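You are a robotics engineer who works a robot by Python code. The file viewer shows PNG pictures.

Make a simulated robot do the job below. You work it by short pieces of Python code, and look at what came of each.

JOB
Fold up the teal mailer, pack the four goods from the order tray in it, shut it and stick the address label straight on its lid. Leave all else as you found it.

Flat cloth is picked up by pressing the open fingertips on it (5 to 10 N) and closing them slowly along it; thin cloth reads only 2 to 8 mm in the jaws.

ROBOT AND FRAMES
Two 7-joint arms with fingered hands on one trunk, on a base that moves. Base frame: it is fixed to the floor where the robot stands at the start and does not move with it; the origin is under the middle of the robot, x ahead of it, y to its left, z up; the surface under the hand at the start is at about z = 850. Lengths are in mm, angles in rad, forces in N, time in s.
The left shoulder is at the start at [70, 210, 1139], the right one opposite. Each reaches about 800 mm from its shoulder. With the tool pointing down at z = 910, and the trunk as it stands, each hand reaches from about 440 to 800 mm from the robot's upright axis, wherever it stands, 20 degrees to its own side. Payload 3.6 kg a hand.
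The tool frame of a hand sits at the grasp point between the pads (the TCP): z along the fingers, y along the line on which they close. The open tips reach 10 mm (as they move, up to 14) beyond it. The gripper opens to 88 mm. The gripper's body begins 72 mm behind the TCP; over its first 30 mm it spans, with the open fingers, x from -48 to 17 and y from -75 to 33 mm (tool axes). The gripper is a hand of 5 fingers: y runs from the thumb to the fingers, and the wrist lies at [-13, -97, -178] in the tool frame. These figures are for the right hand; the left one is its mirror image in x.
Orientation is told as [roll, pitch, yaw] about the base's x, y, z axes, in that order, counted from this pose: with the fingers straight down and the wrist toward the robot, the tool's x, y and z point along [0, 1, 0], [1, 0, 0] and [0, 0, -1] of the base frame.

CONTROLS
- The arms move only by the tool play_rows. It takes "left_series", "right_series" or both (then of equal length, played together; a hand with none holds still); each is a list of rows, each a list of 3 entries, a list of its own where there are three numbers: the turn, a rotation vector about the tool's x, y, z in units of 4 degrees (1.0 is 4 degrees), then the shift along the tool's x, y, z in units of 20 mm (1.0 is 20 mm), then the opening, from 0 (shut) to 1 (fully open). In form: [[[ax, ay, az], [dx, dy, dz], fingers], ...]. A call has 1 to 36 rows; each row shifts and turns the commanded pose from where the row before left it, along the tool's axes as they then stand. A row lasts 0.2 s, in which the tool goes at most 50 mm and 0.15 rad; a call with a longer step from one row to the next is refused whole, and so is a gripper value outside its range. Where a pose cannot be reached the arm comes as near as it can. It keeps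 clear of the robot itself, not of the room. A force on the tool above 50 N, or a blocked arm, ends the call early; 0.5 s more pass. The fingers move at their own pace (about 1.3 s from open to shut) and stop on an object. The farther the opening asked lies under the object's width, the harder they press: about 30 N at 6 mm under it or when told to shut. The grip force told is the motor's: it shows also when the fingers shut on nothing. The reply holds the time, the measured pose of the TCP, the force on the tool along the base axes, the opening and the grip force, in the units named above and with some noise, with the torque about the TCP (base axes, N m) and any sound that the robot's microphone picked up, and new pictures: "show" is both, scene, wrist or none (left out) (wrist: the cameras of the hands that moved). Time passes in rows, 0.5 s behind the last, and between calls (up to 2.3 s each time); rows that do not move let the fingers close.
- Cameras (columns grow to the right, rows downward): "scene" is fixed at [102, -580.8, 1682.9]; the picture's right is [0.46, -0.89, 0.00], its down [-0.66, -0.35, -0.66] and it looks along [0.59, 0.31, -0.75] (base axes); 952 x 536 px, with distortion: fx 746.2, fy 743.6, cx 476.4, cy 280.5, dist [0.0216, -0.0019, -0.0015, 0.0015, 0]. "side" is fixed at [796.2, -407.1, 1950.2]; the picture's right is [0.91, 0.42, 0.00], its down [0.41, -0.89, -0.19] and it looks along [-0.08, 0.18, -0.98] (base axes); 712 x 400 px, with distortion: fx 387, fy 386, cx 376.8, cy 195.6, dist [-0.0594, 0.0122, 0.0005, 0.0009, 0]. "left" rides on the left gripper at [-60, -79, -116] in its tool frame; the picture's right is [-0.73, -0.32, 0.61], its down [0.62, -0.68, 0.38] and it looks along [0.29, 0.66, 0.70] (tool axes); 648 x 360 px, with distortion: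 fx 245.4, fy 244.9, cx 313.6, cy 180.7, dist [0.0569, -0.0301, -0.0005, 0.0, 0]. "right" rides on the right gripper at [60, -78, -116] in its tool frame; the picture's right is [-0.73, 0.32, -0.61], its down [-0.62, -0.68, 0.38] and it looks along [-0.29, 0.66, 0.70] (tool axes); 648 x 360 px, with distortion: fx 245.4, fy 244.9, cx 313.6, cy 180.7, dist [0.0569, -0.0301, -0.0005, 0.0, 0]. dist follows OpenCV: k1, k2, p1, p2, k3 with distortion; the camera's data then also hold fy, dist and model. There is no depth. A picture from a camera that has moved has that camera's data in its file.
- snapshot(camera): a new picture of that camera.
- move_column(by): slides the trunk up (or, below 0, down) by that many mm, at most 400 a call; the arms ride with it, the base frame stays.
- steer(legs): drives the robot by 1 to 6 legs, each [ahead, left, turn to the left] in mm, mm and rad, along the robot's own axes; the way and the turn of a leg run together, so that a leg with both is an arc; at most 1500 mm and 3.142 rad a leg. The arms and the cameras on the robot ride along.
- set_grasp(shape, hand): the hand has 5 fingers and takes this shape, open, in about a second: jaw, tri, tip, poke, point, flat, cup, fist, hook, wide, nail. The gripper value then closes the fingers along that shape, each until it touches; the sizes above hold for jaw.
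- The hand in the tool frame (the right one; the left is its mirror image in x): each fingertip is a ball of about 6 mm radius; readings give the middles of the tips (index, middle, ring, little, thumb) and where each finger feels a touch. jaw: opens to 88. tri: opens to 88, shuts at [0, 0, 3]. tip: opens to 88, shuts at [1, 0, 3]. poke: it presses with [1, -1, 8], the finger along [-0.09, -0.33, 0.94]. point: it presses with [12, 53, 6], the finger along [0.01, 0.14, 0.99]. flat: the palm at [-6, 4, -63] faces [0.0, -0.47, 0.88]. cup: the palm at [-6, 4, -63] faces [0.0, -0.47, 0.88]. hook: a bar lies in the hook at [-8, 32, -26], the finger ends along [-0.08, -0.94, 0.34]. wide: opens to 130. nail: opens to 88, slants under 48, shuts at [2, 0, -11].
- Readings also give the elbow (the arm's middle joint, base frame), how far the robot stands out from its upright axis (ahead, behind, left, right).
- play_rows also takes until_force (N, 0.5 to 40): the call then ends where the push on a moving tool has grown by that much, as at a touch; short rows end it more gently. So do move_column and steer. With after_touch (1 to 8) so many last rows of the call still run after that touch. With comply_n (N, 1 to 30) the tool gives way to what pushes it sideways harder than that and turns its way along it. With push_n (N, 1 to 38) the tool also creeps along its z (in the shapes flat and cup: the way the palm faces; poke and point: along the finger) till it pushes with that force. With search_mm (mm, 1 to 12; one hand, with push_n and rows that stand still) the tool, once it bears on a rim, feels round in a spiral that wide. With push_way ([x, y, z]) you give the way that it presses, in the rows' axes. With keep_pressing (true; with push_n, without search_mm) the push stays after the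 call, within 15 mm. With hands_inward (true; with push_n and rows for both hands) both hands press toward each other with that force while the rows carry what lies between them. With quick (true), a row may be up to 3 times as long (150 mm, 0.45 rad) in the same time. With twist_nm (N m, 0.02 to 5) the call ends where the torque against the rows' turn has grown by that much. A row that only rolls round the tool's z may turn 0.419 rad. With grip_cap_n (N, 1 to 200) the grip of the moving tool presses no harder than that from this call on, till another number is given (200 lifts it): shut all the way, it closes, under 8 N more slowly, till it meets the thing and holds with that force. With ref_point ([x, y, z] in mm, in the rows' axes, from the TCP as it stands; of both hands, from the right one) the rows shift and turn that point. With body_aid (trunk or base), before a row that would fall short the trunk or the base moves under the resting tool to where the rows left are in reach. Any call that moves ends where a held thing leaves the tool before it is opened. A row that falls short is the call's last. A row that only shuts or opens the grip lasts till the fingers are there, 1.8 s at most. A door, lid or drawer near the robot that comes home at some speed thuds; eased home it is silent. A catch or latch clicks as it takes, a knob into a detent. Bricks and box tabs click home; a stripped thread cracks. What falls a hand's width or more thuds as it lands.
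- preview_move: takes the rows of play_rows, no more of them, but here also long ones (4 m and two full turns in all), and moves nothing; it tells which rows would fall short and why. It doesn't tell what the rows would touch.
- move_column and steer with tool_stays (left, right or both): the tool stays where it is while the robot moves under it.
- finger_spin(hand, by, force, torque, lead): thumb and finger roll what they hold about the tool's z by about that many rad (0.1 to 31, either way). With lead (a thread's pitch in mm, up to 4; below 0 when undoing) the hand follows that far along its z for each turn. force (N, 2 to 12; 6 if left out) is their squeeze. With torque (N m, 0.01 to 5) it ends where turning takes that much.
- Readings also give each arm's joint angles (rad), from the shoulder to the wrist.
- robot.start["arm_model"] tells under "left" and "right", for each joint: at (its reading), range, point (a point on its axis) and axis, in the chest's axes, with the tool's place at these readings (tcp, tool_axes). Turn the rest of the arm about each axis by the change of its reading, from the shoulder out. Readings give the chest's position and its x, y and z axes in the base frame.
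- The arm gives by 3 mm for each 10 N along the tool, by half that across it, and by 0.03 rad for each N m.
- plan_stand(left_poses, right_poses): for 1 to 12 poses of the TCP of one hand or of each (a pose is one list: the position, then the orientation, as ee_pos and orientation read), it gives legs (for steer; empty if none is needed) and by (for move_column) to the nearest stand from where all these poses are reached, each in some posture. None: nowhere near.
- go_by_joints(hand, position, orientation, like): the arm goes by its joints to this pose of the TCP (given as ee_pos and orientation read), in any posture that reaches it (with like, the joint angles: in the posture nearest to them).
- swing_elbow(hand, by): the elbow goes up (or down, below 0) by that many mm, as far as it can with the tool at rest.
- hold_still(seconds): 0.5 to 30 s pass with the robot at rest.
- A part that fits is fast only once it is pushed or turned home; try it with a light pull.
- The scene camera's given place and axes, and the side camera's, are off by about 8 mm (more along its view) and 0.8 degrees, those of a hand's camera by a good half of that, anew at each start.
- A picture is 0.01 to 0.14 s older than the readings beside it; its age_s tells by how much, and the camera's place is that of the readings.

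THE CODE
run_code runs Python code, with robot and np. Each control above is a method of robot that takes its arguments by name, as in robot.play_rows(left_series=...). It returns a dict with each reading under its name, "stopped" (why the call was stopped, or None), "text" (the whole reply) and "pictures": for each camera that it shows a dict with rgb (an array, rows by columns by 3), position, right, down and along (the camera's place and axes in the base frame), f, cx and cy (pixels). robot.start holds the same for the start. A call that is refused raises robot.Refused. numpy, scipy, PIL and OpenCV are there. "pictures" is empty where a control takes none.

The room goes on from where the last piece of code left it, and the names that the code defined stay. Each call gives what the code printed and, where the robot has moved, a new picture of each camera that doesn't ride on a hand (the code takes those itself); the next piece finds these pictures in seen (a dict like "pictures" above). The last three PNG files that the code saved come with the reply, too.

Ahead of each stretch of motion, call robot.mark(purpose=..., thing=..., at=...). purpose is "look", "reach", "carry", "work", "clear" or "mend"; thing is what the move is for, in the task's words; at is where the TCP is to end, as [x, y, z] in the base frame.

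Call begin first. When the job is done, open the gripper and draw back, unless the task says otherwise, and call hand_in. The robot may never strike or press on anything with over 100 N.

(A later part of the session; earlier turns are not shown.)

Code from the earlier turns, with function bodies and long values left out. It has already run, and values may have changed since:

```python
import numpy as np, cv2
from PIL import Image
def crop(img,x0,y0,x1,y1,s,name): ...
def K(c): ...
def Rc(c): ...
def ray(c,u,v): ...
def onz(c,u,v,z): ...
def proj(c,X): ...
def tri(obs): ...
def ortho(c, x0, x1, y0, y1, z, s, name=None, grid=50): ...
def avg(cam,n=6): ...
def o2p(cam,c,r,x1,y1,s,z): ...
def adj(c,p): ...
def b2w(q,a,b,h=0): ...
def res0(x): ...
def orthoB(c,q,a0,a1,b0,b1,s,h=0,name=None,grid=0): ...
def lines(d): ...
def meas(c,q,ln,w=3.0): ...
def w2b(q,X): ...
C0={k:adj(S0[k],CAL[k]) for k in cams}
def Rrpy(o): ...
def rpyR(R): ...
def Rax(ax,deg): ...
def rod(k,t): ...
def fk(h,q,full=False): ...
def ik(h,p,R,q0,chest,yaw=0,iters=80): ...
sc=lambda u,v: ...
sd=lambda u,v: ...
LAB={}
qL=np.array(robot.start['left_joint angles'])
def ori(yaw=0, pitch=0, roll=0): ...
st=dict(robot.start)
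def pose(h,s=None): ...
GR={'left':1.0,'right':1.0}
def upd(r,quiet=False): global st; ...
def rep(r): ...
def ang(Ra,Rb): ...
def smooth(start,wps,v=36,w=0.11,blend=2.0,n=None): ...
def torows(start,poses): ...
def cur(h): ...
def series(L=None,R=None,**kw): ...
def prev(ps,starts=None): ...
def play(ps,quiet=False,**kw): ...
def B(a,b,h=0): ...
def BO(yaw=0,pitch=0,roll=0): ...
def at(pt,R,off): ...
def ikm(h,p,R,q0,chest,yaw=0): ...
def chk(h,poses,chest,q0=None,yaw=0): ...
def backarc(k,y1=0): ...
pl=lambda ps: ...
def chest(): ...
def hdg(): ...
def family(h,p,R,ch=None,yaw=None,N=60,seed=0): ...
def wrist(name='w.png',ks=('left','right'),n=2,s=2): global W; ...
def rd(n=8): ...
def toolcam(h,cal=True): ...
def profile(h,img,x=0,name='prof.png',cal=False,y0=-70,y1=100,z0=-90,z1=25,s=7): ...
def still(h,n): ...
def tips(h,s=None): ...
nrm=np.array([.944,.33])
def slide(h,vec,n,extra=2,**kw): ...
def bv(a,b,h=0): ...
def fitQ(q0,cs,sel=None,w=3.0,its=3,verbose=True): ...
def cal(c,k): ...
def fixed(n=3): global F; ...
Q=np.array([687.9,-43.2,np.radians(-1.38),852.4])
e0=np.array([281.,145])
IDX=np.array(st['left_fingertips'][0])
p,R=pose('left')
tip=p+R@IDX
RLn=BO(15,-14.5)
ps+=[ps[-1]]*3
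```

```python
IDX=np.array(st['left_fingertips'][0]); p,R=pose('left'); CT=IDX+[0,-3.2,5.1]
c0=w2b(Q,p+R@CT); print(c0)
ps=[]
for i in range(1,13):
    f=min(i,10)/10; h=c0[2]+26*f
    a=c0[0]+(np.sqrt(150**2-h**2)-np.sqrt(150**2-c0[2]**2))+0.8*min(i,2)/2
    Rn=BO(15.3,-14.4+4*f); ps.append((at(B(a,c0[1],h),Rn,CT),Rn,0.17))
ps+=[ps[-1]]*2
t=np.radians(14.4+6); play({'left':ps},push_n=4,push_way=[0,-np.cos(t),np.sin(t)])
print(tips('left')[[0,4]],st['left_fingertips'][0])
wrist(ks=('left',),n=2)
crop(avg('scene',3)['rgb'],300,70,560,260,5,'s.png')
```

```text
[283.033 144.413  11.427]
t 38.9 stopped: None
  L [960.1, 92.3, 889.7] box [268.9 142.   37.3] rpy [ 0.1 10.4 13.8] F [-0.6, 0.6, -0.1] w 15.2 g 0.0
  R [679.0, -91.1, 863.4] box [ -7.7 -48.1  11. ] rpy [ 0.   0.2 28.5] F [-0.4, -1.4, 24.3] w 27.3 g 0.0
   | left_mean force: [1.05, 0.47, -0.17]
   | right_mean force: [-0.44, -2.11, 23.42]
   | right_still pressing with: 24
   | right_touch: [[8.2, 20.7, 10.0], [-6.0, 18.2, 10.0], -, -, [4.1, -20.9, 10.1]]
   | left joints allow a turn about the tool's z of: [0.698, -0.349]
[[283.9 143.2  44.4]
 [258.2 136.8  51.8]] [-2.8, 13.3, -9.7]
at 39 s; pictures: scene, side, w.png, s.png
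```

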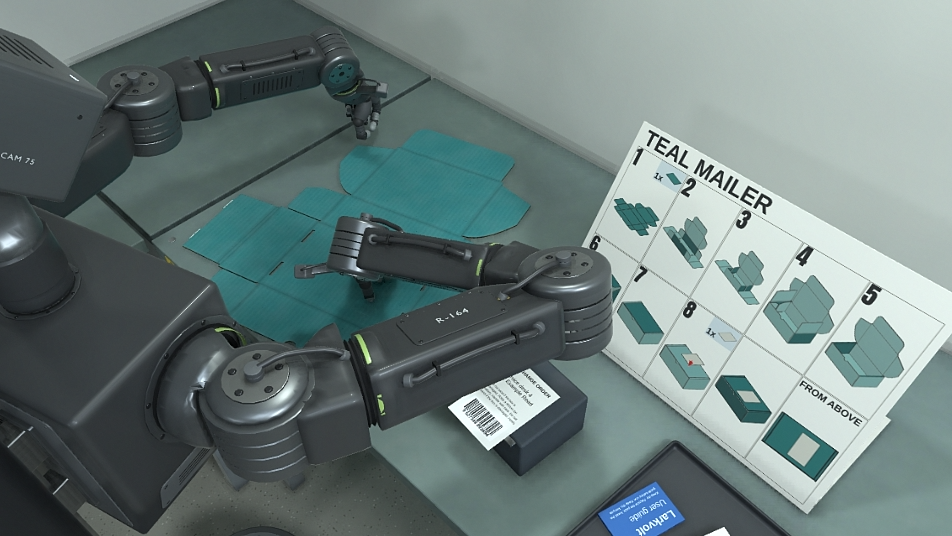

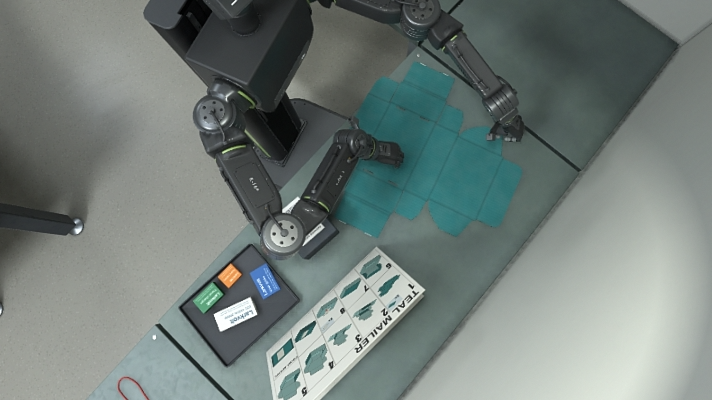

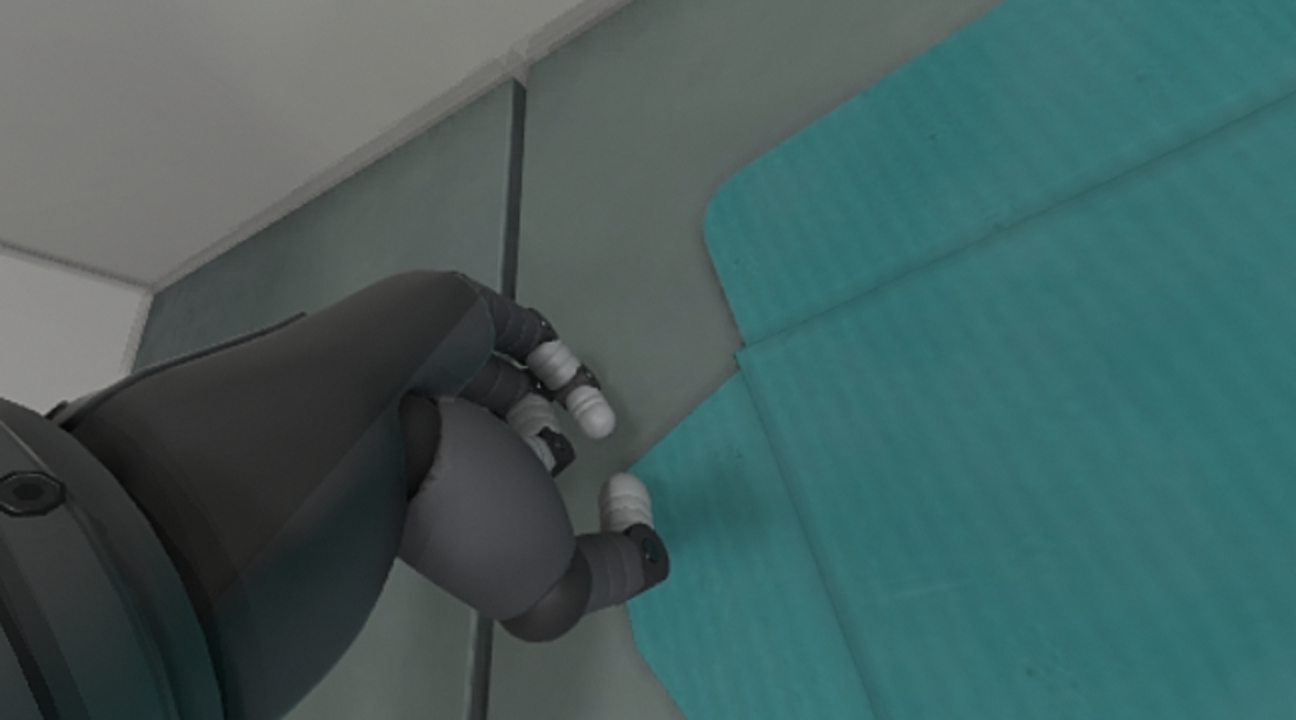

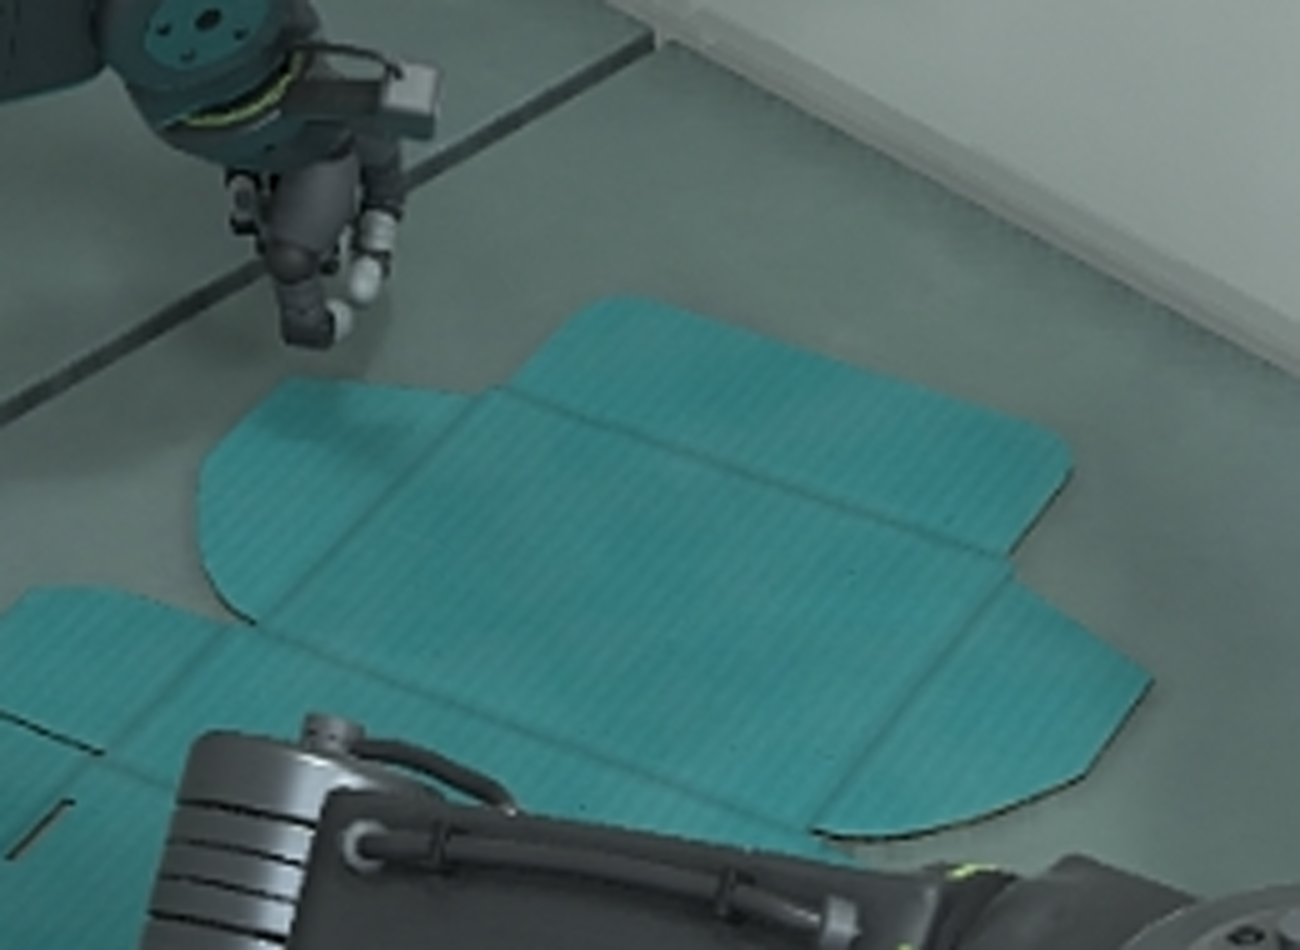

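```python
fixed(); Q=fitQ(Q,[F['side'],F['scene']],w=4)
QT=np.array([498*np.cos(np.radians(16.2)),-498*np.sin(np.radians(16.2)),np.radians(-16.2),850.])
a=orthoB(C0['side'],QT,-200,380,-520,620,1.3,grid=50); b=orthoB(C0['scene'],QT,-200,380,-520,620,1.3,grid=50)
Image.fromarray(np.vstack([a,b])).save('t.png')
a=orthoB(C0['left'],QT,-30,30,100,480,4,grid=10); b=orthoB(C0['right'],QT,-30,30,-180,200,4,grid=10); c_=orthoB(C0['side'],QT,-30,30,-180,200,4,grid=10); d=orthoB(C0['scene'],QT,-30,30,100,480,4,grid=10)
Image.fromarray(np.vstack([a,d,b,c_])).save('t2.png')
print(w2b(QT,[Q[0],Q[1],850]),{k:w2b(QT,v).round() for k,v in LAB.items()},st['chest position'])
```

```text
80 lines, rms 0.39 [687.2 -42.7] -1.09
[173.882 150.707   0.   ] {'FL': array([  80., -159.,   76.]), 'FR': array([  71., -234.,   74.]), 'BR': array([ 184., -248.,   74.]), 'BL': array([ 193., -173.,   75.]), 'prFL': array([ 117., -142.,   70.]), 'prFR': array([ 102., -258.,   72.]), 'prBR': array([ 207., -269.,   70.]), 'prBL': array([ 222., -156.,   71.])} [252.3, -40.2, 1139.4]
at 39 s; pictures: t.png, t2.png
```

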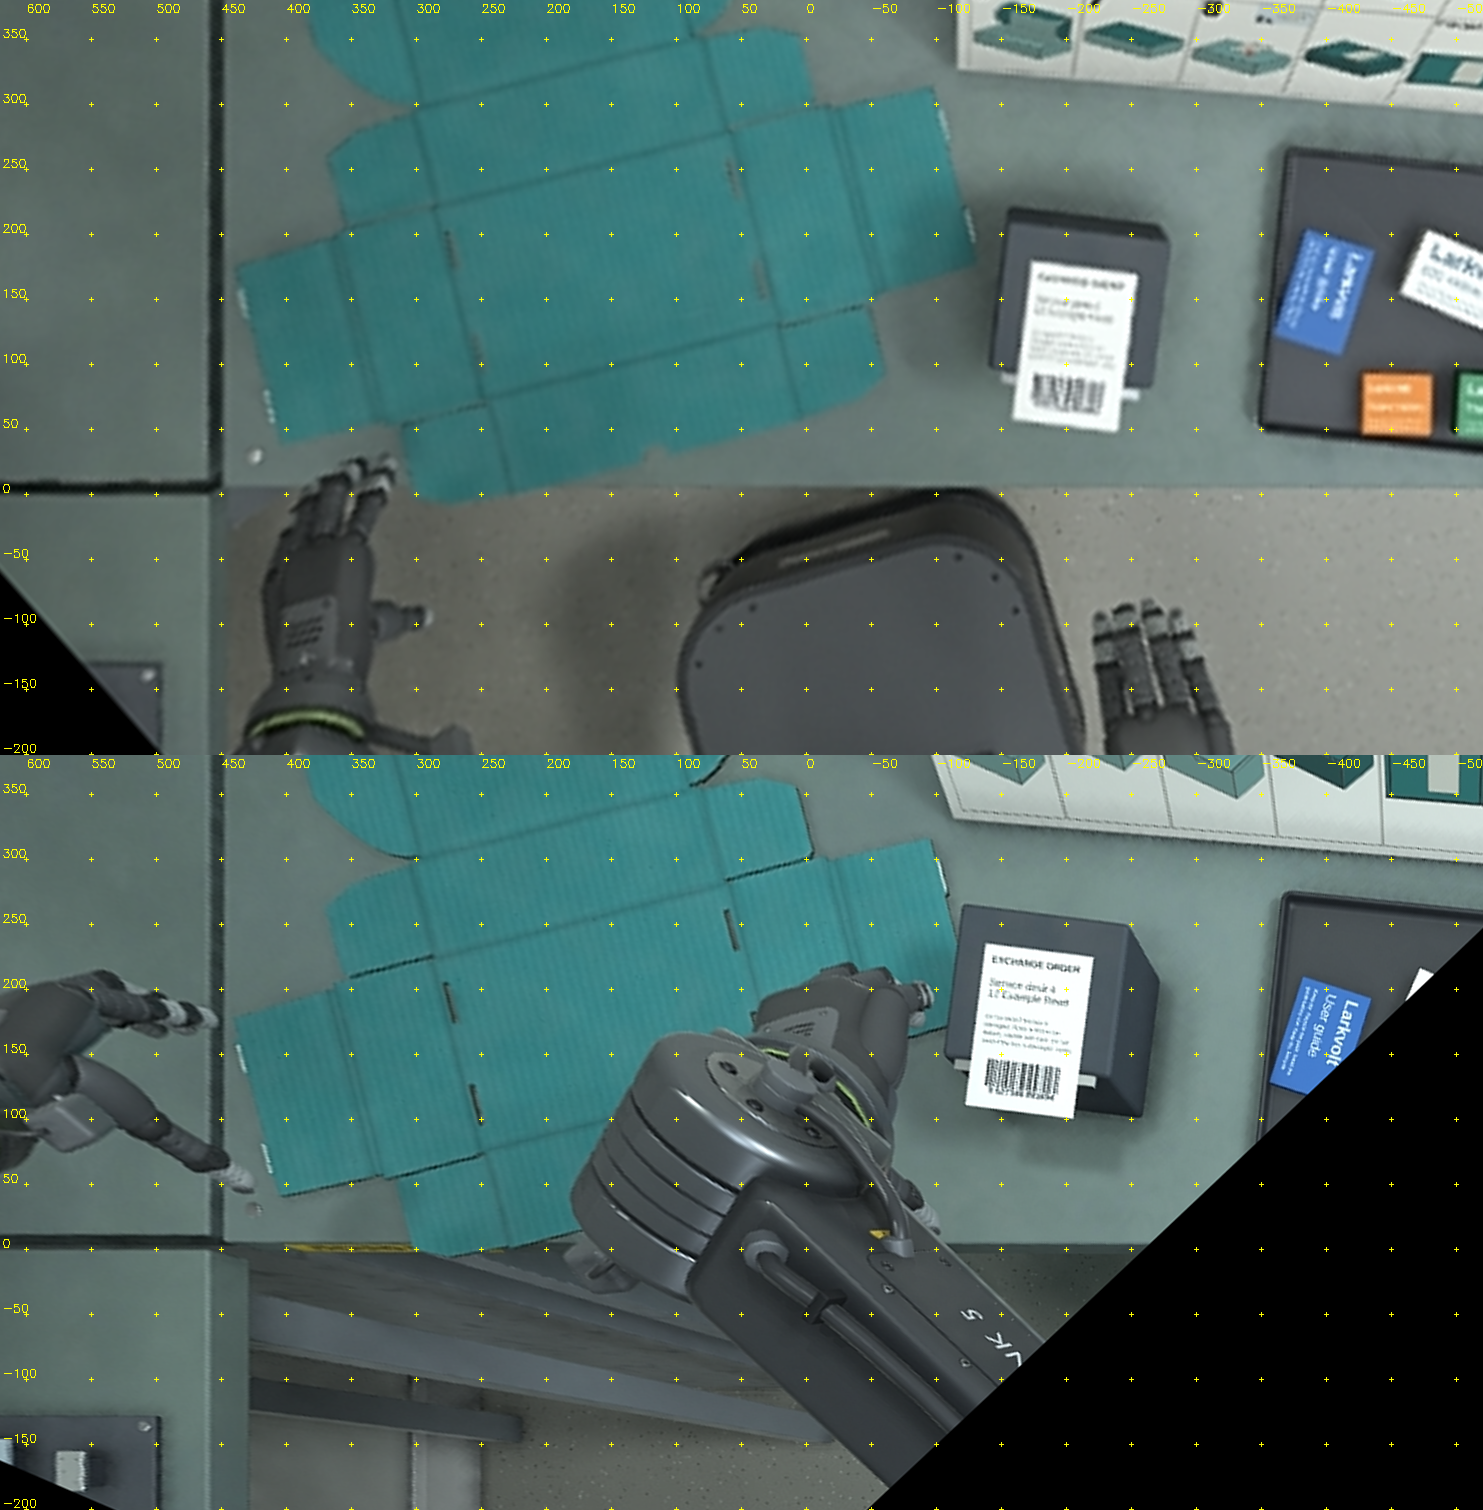

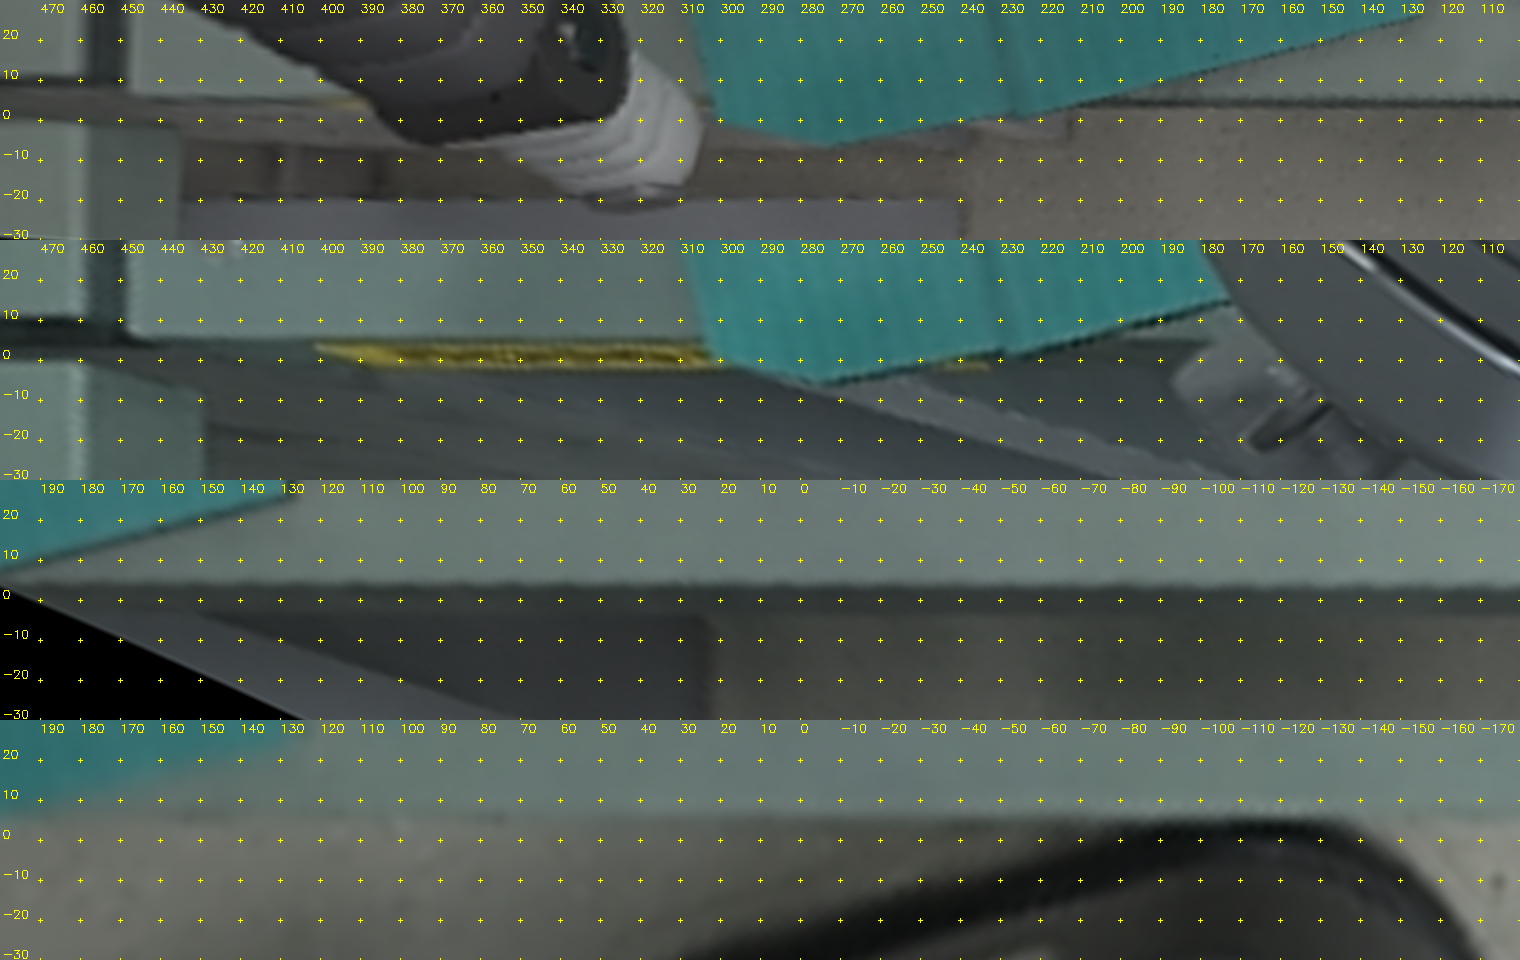

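```python
QT=np.array([502.5*np.cos(np.radians(16.2)),-502.5*np.sin(np.radians(16.2)),np.radians(-16.2),850.])
QN=np.r_[b2w(QT,40,155)[:2],QT[2],852.4]; print(QN)
def Bq(q,a,b,h=0): return b2w(q,a,b,h)
def BOq(q,yaw=0,pitch=0,roll=0): return ori(yaw+np.degrees(q[2]),pitch,roll)
def turn(ps,pt,axis,deg):
    Rr=Rax(axis,deg); return (pt+Rr@(ps[0]-pt),Rr@ps[1])+tuple(ps[2:])
bax=lambda q:np.array([-np.sin(q[2]),np.cos(q[2]),0]); aax=lambda q:np.array([np.cos(q[2]),np.sin(q[2]),0])
hold0=(Bq(Q,-30,-35,9),BOq(Q,40)); hold1=(Bq(QN,-30,-35,9),BOq(QN,40)); hold2=turn(hold1,Bq(QN,-40,0,-2.4),bax(QN),-11)
def hookarc(y1,p1):
    o=[(at(Bq(QN,300,152,15),BOq(QN,10,0),[-5,18,-10]),BOq(QN,10,0))]
    for th in(30,60,90,105,120,130):
        t=np.radians(th); R=BOq(QN,10+(y1-10)*th/120,p1*th/120); o.append((at(Bq(QN,76+185*np.cos(t),152,185*np.sin(t)),R,[-5,18,-10]),R))
    return o
for D,br,dl in((455,0,0),(470,0,0),(480,0,-8),(470,-50,0)):
    ch=np.r_[Bq(QN,-D+3,br)[:2],1139]; yw=QN[2]+np.radians(dl)
    print(D,br,dl,'R',chk('right',[hold0,hold1,hold2],ch,yaw=yw),'| L',chk('left',hookarc(0,20),ch,qL,yaw=yw),'|',chk('left',hookarc(-15,10),ch,qL,yaw=yw))
```

```text
[564.203  -2.507  -0.283 852.4  ]
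455 0 0 R 0.71 0.31 0.21 | L 0.50 0.32 0.23 0.14 0.06 (40) (73) | 0.50 0.35 0.28 0.25 0.16 (5) (37)
470 0 0 R 0.73 0.36 0.26 | L 0.42 0.35 0.24 0.15 0.11 (22) (55) | 0.42 0.37 0.30 0.26 0.22 0.04 (19)
480 0 -8 R 0.69 0.52 0.41 | L 0.51 0.32 0.20 0.09 0.04 (47) (80) | 0.51 0.35 0.26 0.21 0.14 (9) (41)
470 -50 0 R 0.74 0.43 0.30 | L 0.49 0.39 0.27 0.18 0.10 (27) (60) | 0.49 0.40 0.32 0.29 0.22 0.05 (13)
at 39 s; pictures: none, as the robot has not moved
```

```python
def drive_to(X,yaw,**kw):
    x,y,hd=st['robot x, y, heading']; ch=chest()
    x=(x+ch[0]-3.5*np.cos(hd))/2; y=(y+ch[1]-3.5*np.sin(hd))/2
    d=np.array([X[0]-x,X[1]-y]); dt=yaw-hd
    # a leg is an arc: undo half the turn
    th=hd+dt/2; k=1 if abs(dt)<1e-4 else (dt/2)/np.sin(dt/2)
    leg=[float(k*(d[0]*np.cos(th)+d[1]*np.sin(th))),float(k*(-d[0]*np.sin(th)+d[1]*np.cos(th))),float(dt)]
    r=upd(robot.steer(legs=[leg],**kw)); print('leg',np.round(leg,3),'robot',st['robot x, y, heading'],'aim',np.round(X[:2]),round(yaw,3)); return r
robot.mark(purpose='mend',thing='teal mailer',at=hold0[0].tolist())
p,R=pose('right')
play(series(R=[(p+[0,0,12],R,0.3,8),(p+[0,0,40],BO(40),1.0)]),True)
drive_to(Bq(QN,-475,-30),QN[2])
upd(robot.set_grasp(shape='hook',hand='left'),True); GR['left']=1.0
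print(st['left_fingertips'],st['left_grip_width'])
RLh=BOq(QN,10,0)
ps=series(L=[(at(Bq(QN,290,155,75),RLh,[-5,18,-10]),RLh,1.0)],R=[(B(-30,-35,35),BO(40,-1),1.0),(B(-30,-35,14),BO(40,-1),1.0,12)])
prev(ps)
```

```text
t 43.3 stopped: None
  L [819.6, 33.6, 887.3] box [130.9  78.8  34.9] rpy [ 0.1 10.4 -1.8] F [0.2, -0.4, 0.4] w 15.2 g 0.0
  R [498.5, -65.6, 892.3] box [-188.3  -26.5   39.9] rpy [-0.2 -0.2 23.1] F [-0.1, -0.6, -0.3] w 82.4 g 0.1
leg [-169.487  117.361   -0.283] robot [101.9, 100.0, -0.269] aim [100. 101.] -0.283
[[-7.2, 28.3, -12.0], [8.7, 32.5, -7.4], [24.7, 28.5, -11.8], [40.2, 20.5, -24.5], [-40.7, 41.0, -35.6]] 39.9
preview: every row is in reach
left fingertips at the last pose, as now bent (base frame): [[897.0, 63.0, 930.0], [902.0, 78.0, 925.0], [899.0, 94.0, 930.0], [893.0, 111.0, 942.0], [905.0, 28.0, 954.0]]
right fingertips at the last pose, as now bent (base frame): [[691.0, -43.0, 863.0], [701.0, -53.0, 862.0], [710.0, -63.0, 864.0], [715.0, -77.0, 880.0], [617.0, -109.0, 866.0]]
at 45 s; pictures: scene, side
```

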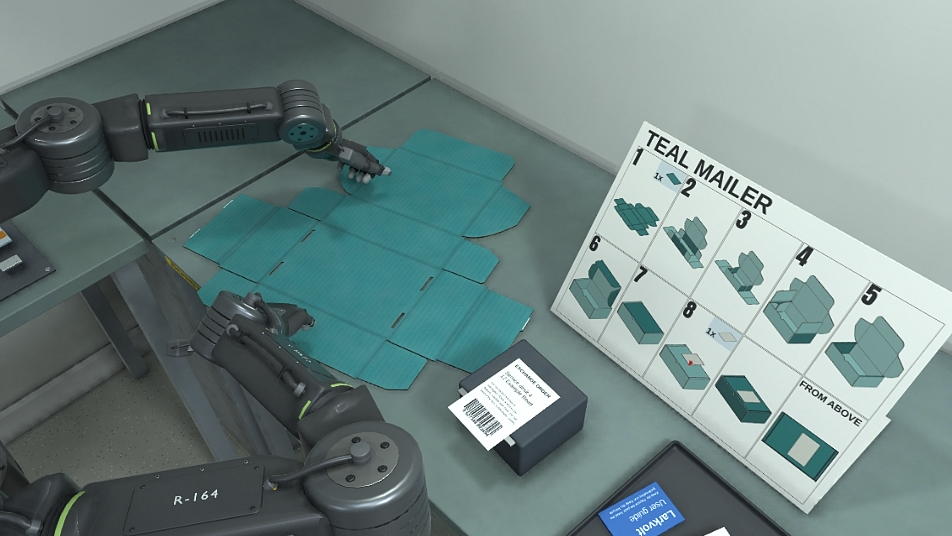

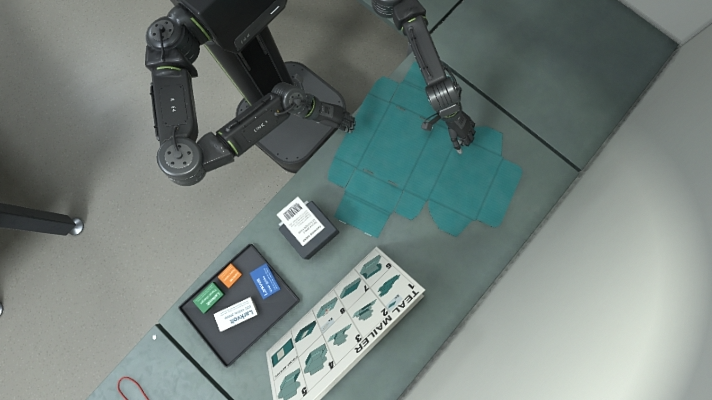

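```python
RLh=BOq(QN,17,0); HK=np.array([-7.2,28.3,-12])
ps=series(L=[(at(Bq(QN,295,162,85),RLh,HK),RLh,1.0)],R=[(B(-30,-35,35),BO(40,0),1.0),(B(-30,-35,12),BO(40,0),1.0,12)])
robot.mark(purpose='reach',thing='teal mailer',at=B(-30,-35,9).tolist())
play(ps,True)
upd(robot.play_rows(right_series=still('right',4),push_n=10))
print(tips('right'))
def relmove(ps,qa,qb):
    # pose that keeps its place in the box frame as the box goes from qa to qb
    return (b2w(qb,*w2b(qa,ps[0])),Rax('z',np.degrees(qb[2]-qa[2]))@ps[1])+tuple(ps[2:])
Qm=Q+(QN-Q)*0.3
tg=relmove(cur('right'),Q,Qm)
robot.mark(purpose='carry',thing='teal mailer',at=relmove(cur('right'),Q,QN)[0].tolist())
play({'right':smooth(cur('right'),[tg],v=10)},push_n=10)
fixed(); Q=fitQ(Qm,[F['side'],F['scene']],w=5); print(Qm[:2],np.degrees(Qm[2])); print(tips('right'))
```

```text
t 49.3 stopped: None
  L [863.4, 79.6, 926.5] box [173.8 125.6  74.1] rpy [-0.1  0.3  0.7] F [-0.8, 0.7, 0.2] w 39.6 g 0.1
  R [655.5, -76.1, 860.1] box [-31.1 -34.    7.7] rpy [-0.1 -0.9 39. ] F [-1.7, -0.4, 9.0] w 81.2 g 0.1
   | left_mean force: [0.04, 0.15, 0.18]
   | right_mean force: [-1.05, -0.75, 6.24]
   | right_touch: [-, [-7.5, 52.6, 8.4], -, -, -]
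   | right joints allow a turn about the tool's z of: [2.269, -1.047]
[[  3.    1.5   6. ]
 [ 13.3  -8.8   5.1]
 [ 22.9 -18.6   7.9]
 [ 27.2 -32.   23.9]
 [-69.3 -65.3   6. ]]
t 51.8 stopped: None
  L [863.9, 80.0, 926.5] box [174.3 126.1  74.1] rpy [-0.1  0.3  0.8] F [-0.4, 0.1, -0.5] w 39.6 g 0.1
  R [618.9, -61.8, 860.9] box [-68.  -20.4   8.5] rpy [-0.2 -1.  34.4] F [2.6, -0.1, 10.6] w 78.8 g 0.1
   | right_touch: [-, [-7.6, 54.6, 9.6], -, -, [3.5, -51.2, 6.2]]
   | right joints allow a turn about the tool's z of: [2.269, -1.396]
numpy/_core/fromnumeric.py:3860: RuntimeWarning: Mean of empty slice.
  return _methods._mean(a, axis=axis, dtype=dtype,
numpy/_core/_methods.py:144: RuntimeWarning: invalid value encountered in scalar divide
  ret = ret.dtype.type(ret / rcount)
0 lines, rms nan [1332.4  -97.2] -5.49
[650.336 -30.661] -5.620993271342981
[[-679.4    2.4    6.8]
 [-668.    -6.8    6.1]
 [-659.6  -17.8    8.8]
 [-653.8  -31.1   25. ]
 [-750.1  -62.2    7.1]]
at 55 s; pictures: scene, side
```

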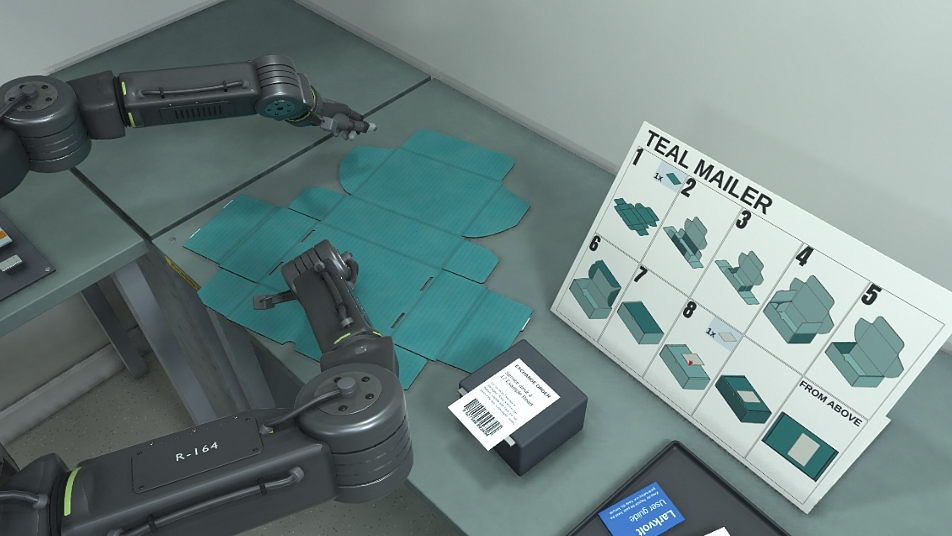

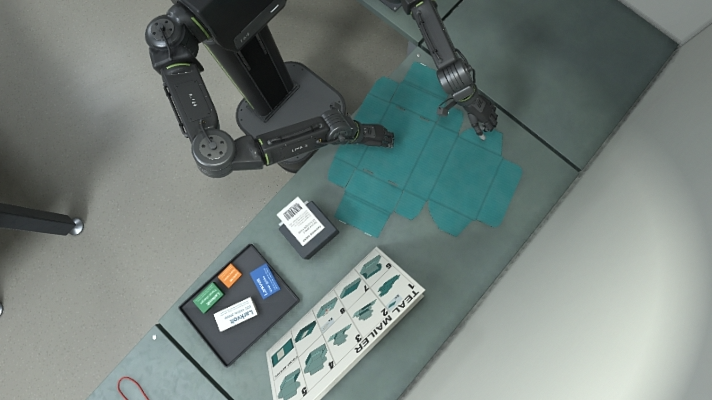

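```python
Q=np.array([687.2,-42.7,np.radians(-1.09),852.4]); Q=fitQ(Q,[F['side'],F['scene']],w=4)
robot.mark(purpose='mend',thing='teal mailer',at=B(-26,-20,-3).tolist())
p,R=pose('right')
play(series(R=[(p+[0,0,10],R,1.0,8),(B(-26,-20,18),BO(55),1.0)],v=25),True)
upd(robot.set_grasp(shape='wide',hand='right'),True); GR['right']=1.0
print(st['right_fingertips'],st['right_grip_width']); print(tips('right'))
wrist(ks=('right',))
```

```text
92 lines, rms 0.38 [687.3 -42.8] -1.06
[[5.1, 70.6, -11.7], [-10.1, 68.5, -11.3], [-23.4, 68.9, -12.1], [-38.3, 63.8, -29.8], [0.5, -70.8, -12.7]] 127.6
[[  6.4  40.1  23.2]
 [ 17.6  29.7  22.6]
 [ 28.7  22.4  23.3]
 [ 38.4   9.8  40.9]
 [-71.  -78.3  26.7]]
at 59 s; pictures: scene, side, w.png
```

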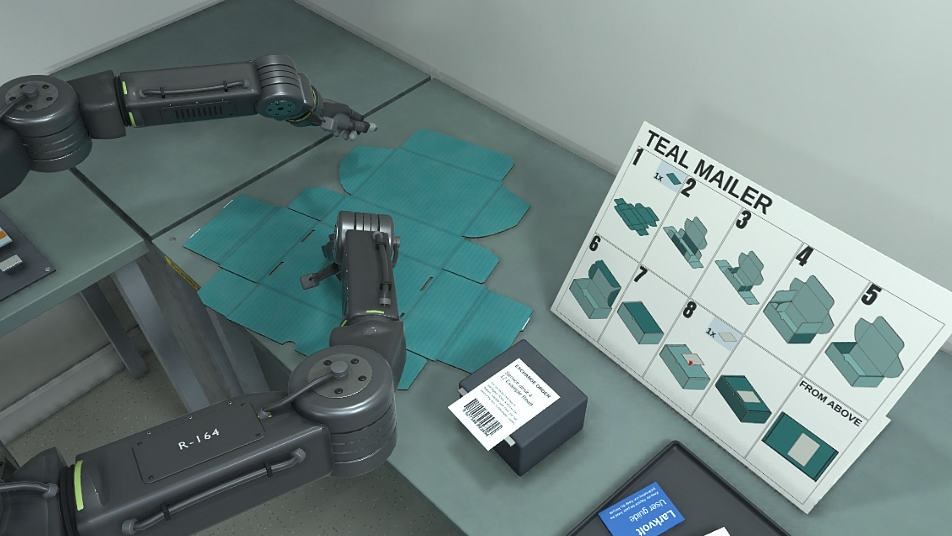

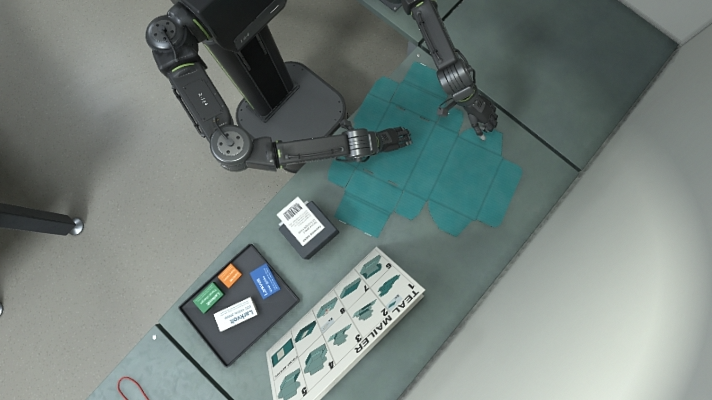

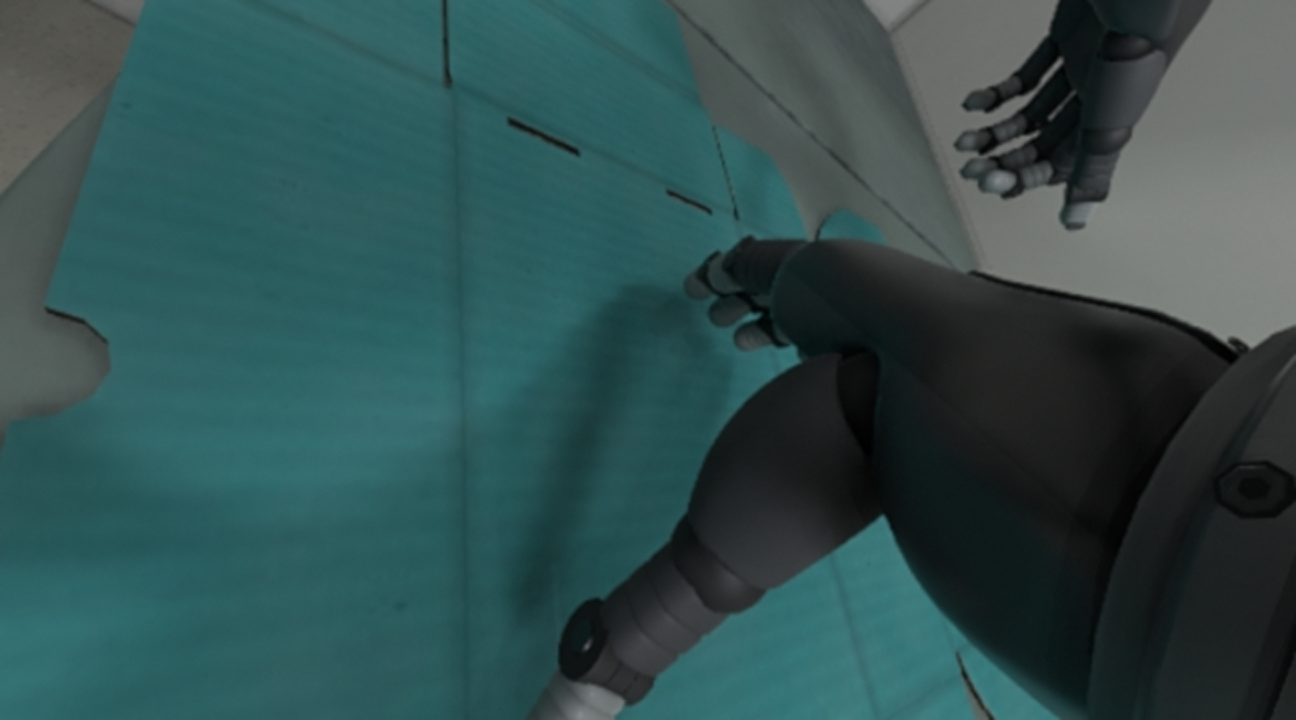

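```python
robot.mark(purpose='reach',thing='teal mailer',at=B(-22,-20,-6).tolist())
play(series(R=[(B(-21,-20,-3),BO(55,0.3),1.0)],v=10),True)
upd(robot.play_rows(right_series=still('right',4),push_n=12))
print(tips('right'),st['right_fingertips'])
Qs=Q.copy(); Qm=Q+(QN-Q)*0.25
tg=relmove(cur('right'),Q,Qm)
robot.mark(purpose='carry',thing='teal mailer',at=relmove(cur('right'),Q,QN)[0].tolist())
play({'right':smooth(cur('right'),[tg],v=9)},push_n=12)
fixed()
```

```text
t 61.3 stopped: None
  L [863.5, 79.2, 926.1] box [173.9 125.2  73.7] rpy [-0.1  0.3  0.9] F [-0.3, 0.0, -0.4] w 39.6 g 0.1
  R [668.5, -61.0, 845.1] box [-18.4 -18.6  -7.3] rpy [-0.1 -0.9 54. ] F [-1.1, -1.3, 12.2] w 129.6 g 0.1
   | left_mean force: [0.03, 0.01, -0.19]
   | right_mean force: [-0.43, -0.99, 8.99]
   | right_touch: [[4.9, 70.1, -7.3], [-7.9, 75.9, -7.6], -, -, [0.6, -71.3, -8.4]]
   | right joints allow a turn about the tool's z of: [0.175, -0.698]
[[ 17.5  41.5   4.7]
 [ 29.9  35.1   5.6]
 [ 40.8  26.1   8.1]
 [ 50.   13.7  25.8]
 [-59.6 -76.9   5.9]] [[5.0, 70.0, -10.9], [-8.9, 71.9, -11.7], [-22.9, 70.8, -14.2], [-37.6, 66.2, -32.0], [0.3, -71.1, -14.3]]
t 63.2 stopped: None
  L [865.0, 79.6, 926.4] box [175.4 125.6  74. ] rpy [-0.1  0.3  0.9] F [0.4, 0.0, -0.1] w 39.6 g 0.0
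  R [636.2, -50.5, 845.6] box [-50.9  -8.7  -6.8] rpy [-0.6 -1.  50.2] F [5.0, -1.0, 13.1] w 129.7 g 0.1
   | right_touch: [-, [-7.8, 75.4, -6.0], -, -, [0.6, -70.7, -8.6]]
   | right joints allow a turn about the tool's z of: [2.443, -1.047]
at 63 s; pictures: scene, side
```

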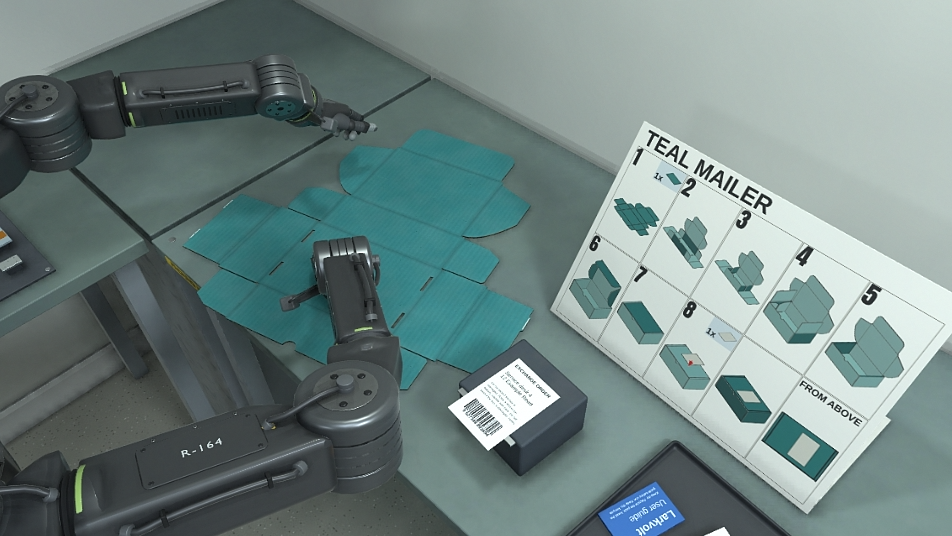

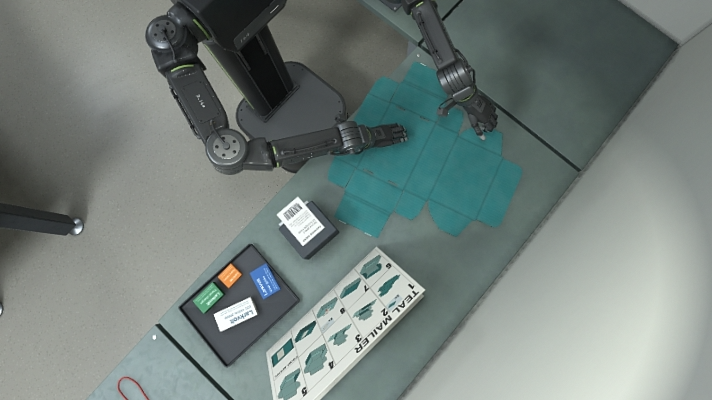

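```python
Q=fitQ(Qs,[F['side'],F['scene']],w=4)
robot.mark(purpose='mend',thing='teal mailer',at=B(-55,-55,-5).tolist())
p,R=pose('right')
play(series(R=[(p+[0,0,8],R,1.0,8),(B(-56,-58,10),BO(55),1.0)],v=20),True)
upd(robot.set_grasp(shape='flat',hand='right'),True); GR['right']=1.0
print(st['right_fingertips'],st['right_grip_width']); print(tips('right'))
wrist(ks=('right',))
```

```text
91 lines, rms 0.39 [687.2 -42.8] -1.06
[[10.2, 80.3, -21.5], [-8.7, 87.3, -14.7], [-26.8, 80.8, -19.0], [-45.0, 63.0, -29.0], [45.0, 39.8, -37.4]] 0.1
[[-18.8  12.9  23.9]
 [  0.6   7.7  16.9]
 [ 11.7  -8.   21.1]
 [ 16.5 -33.   31.1]
 [-70.3  -0.1  40.6]]
at 66 s; pictures: scene, side, w.png
```

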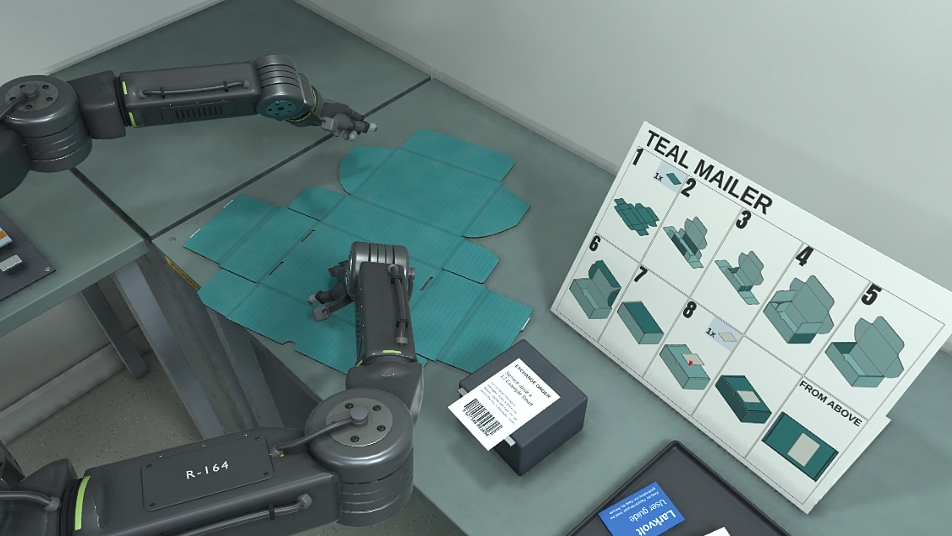

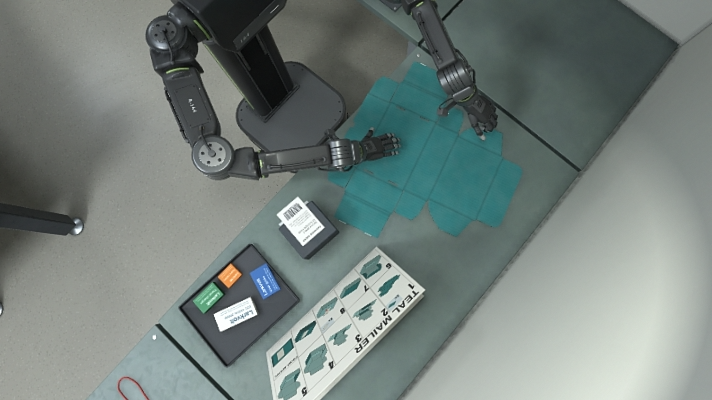

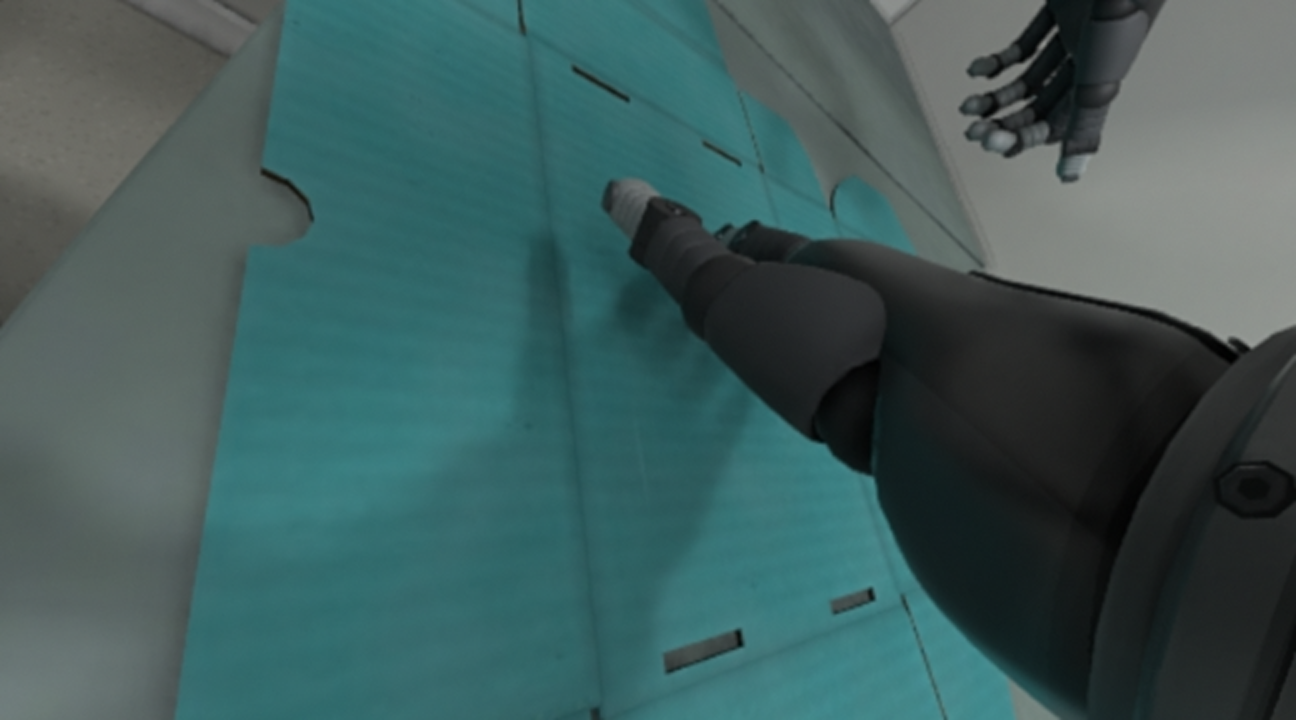

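```python
MID=np.array([-8.7,87.3,-14.7]); FT=np.array(st['right_fingertips'])
for rl in(-3.4,3.4):
    R=BO(45,18,rl); print(rl,(FT@R.T)[:,2]-(R@MID)[2])
RF=BO(45,18,-3.4) if ((FT@BO(45,18,-3.4).T)[4,2]<(FT@BO(45,18,3.4).T)[4,2]) else BO(45,18,3.4)
tg=(at(B(6,20,9),RF,MID),RF,1.0)
for t_ in (tg,relmove(tg,Q,QN)):
    o=ikm('right',t_[0],t_[1],st['right_joint angles'],chest(),hdg()); print(o[0].round(2),o[3],'elbow',o[4][3].round(),'wrist',o[4][5].round())
ps=series(R=[(tg[0]+[0,0,12],RF,1.0),(*tg,8)],v=20,w=.09)
r=prev(ps)
if 'every row' in r['text']:
    robot.mark(purpose='reach',thing='teal mailer',at=tg[0].tolist())
    play(ps,True); print(tips('right'))
    dn=lambda h:(pose(h)[1].T@[0,0,-1.]).tolist()
    upd(robot.play_rows(right_series=still('right',5),push_n=14,push_way=dn('right')))
    print(tips('right'),st['right_elbow'])
```

```text
-3.4 [3.227 0.    3.095 8.115 3.844]
3.4 [5.359 0.    1.053 4.02  9.902]
[ 1.21  0.65 -1.66  1.62  1.15 -0.33  0.06] 0.8954508392779843 elbow [ 306. -344. 1049.] wrist [ 527. -175.  960.]
[ 0.89  0.74 -1.54  2.21  0.12 -0.91  1.  ] 0.30234024106781954 elbow [ 250. -352.  989.] wrist [375. -89. 960.]
preview: every row is in reach
right fingertips at the last pose, as now bent (base frame): [[674.0, -14.0, 865.0], [694.0, -22.0, 863.0], [699.0, -41.0, 865.0], [697.0, -68.0, 871.0], [619.0, -18.0, 866.0]]
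[[-14.2  29.3  11.7]
 [  6.3  21.6  11.6]
 [ 12.9   1.9  14.8]
 [ 11.  -25.5  18.4]
 [-58.1  20.2  18.6]]
t 69.9 stopped: None
  L [862.9, 78.5, 926.0] box [173.4 124.5  73.6] rpy [-0.1  0.3  0.8] F [-1.3, -0.1, 0.3] w 39.6 g 0.0
  R [632.3, -69.5, 808.6] box [-54.4 -27.8 -43.8] rpy [ -3.7 -19.6  43.9] F [0.2, 0.3, 9.1] w 80.6 g 0.1
   | left_mean force: [0.14, -0.03, 0.18]
   | right_mean force: [0.1, -0.56, 5.62]
   | right_touch: [[9.7, 80.0, -19.2], [-9.1, 90.4, -16.2], [-27.4, 81.1, -18.6], -, [33.9, 45.9, -33.9]]
   | right joints allow a turn about the tool's z of: [1.396, 0.0]
[[-12.6  29.9   6.4]
 [  7.5  23.5   5.6]
 [ 13.9   3.5   5.2]
 [ 11.3 -23.8   9.9]
 [-57.8  20.6   7.1]] [303.2, -342.2, 1045.7]
at 70 s; pictures: scene, side
```

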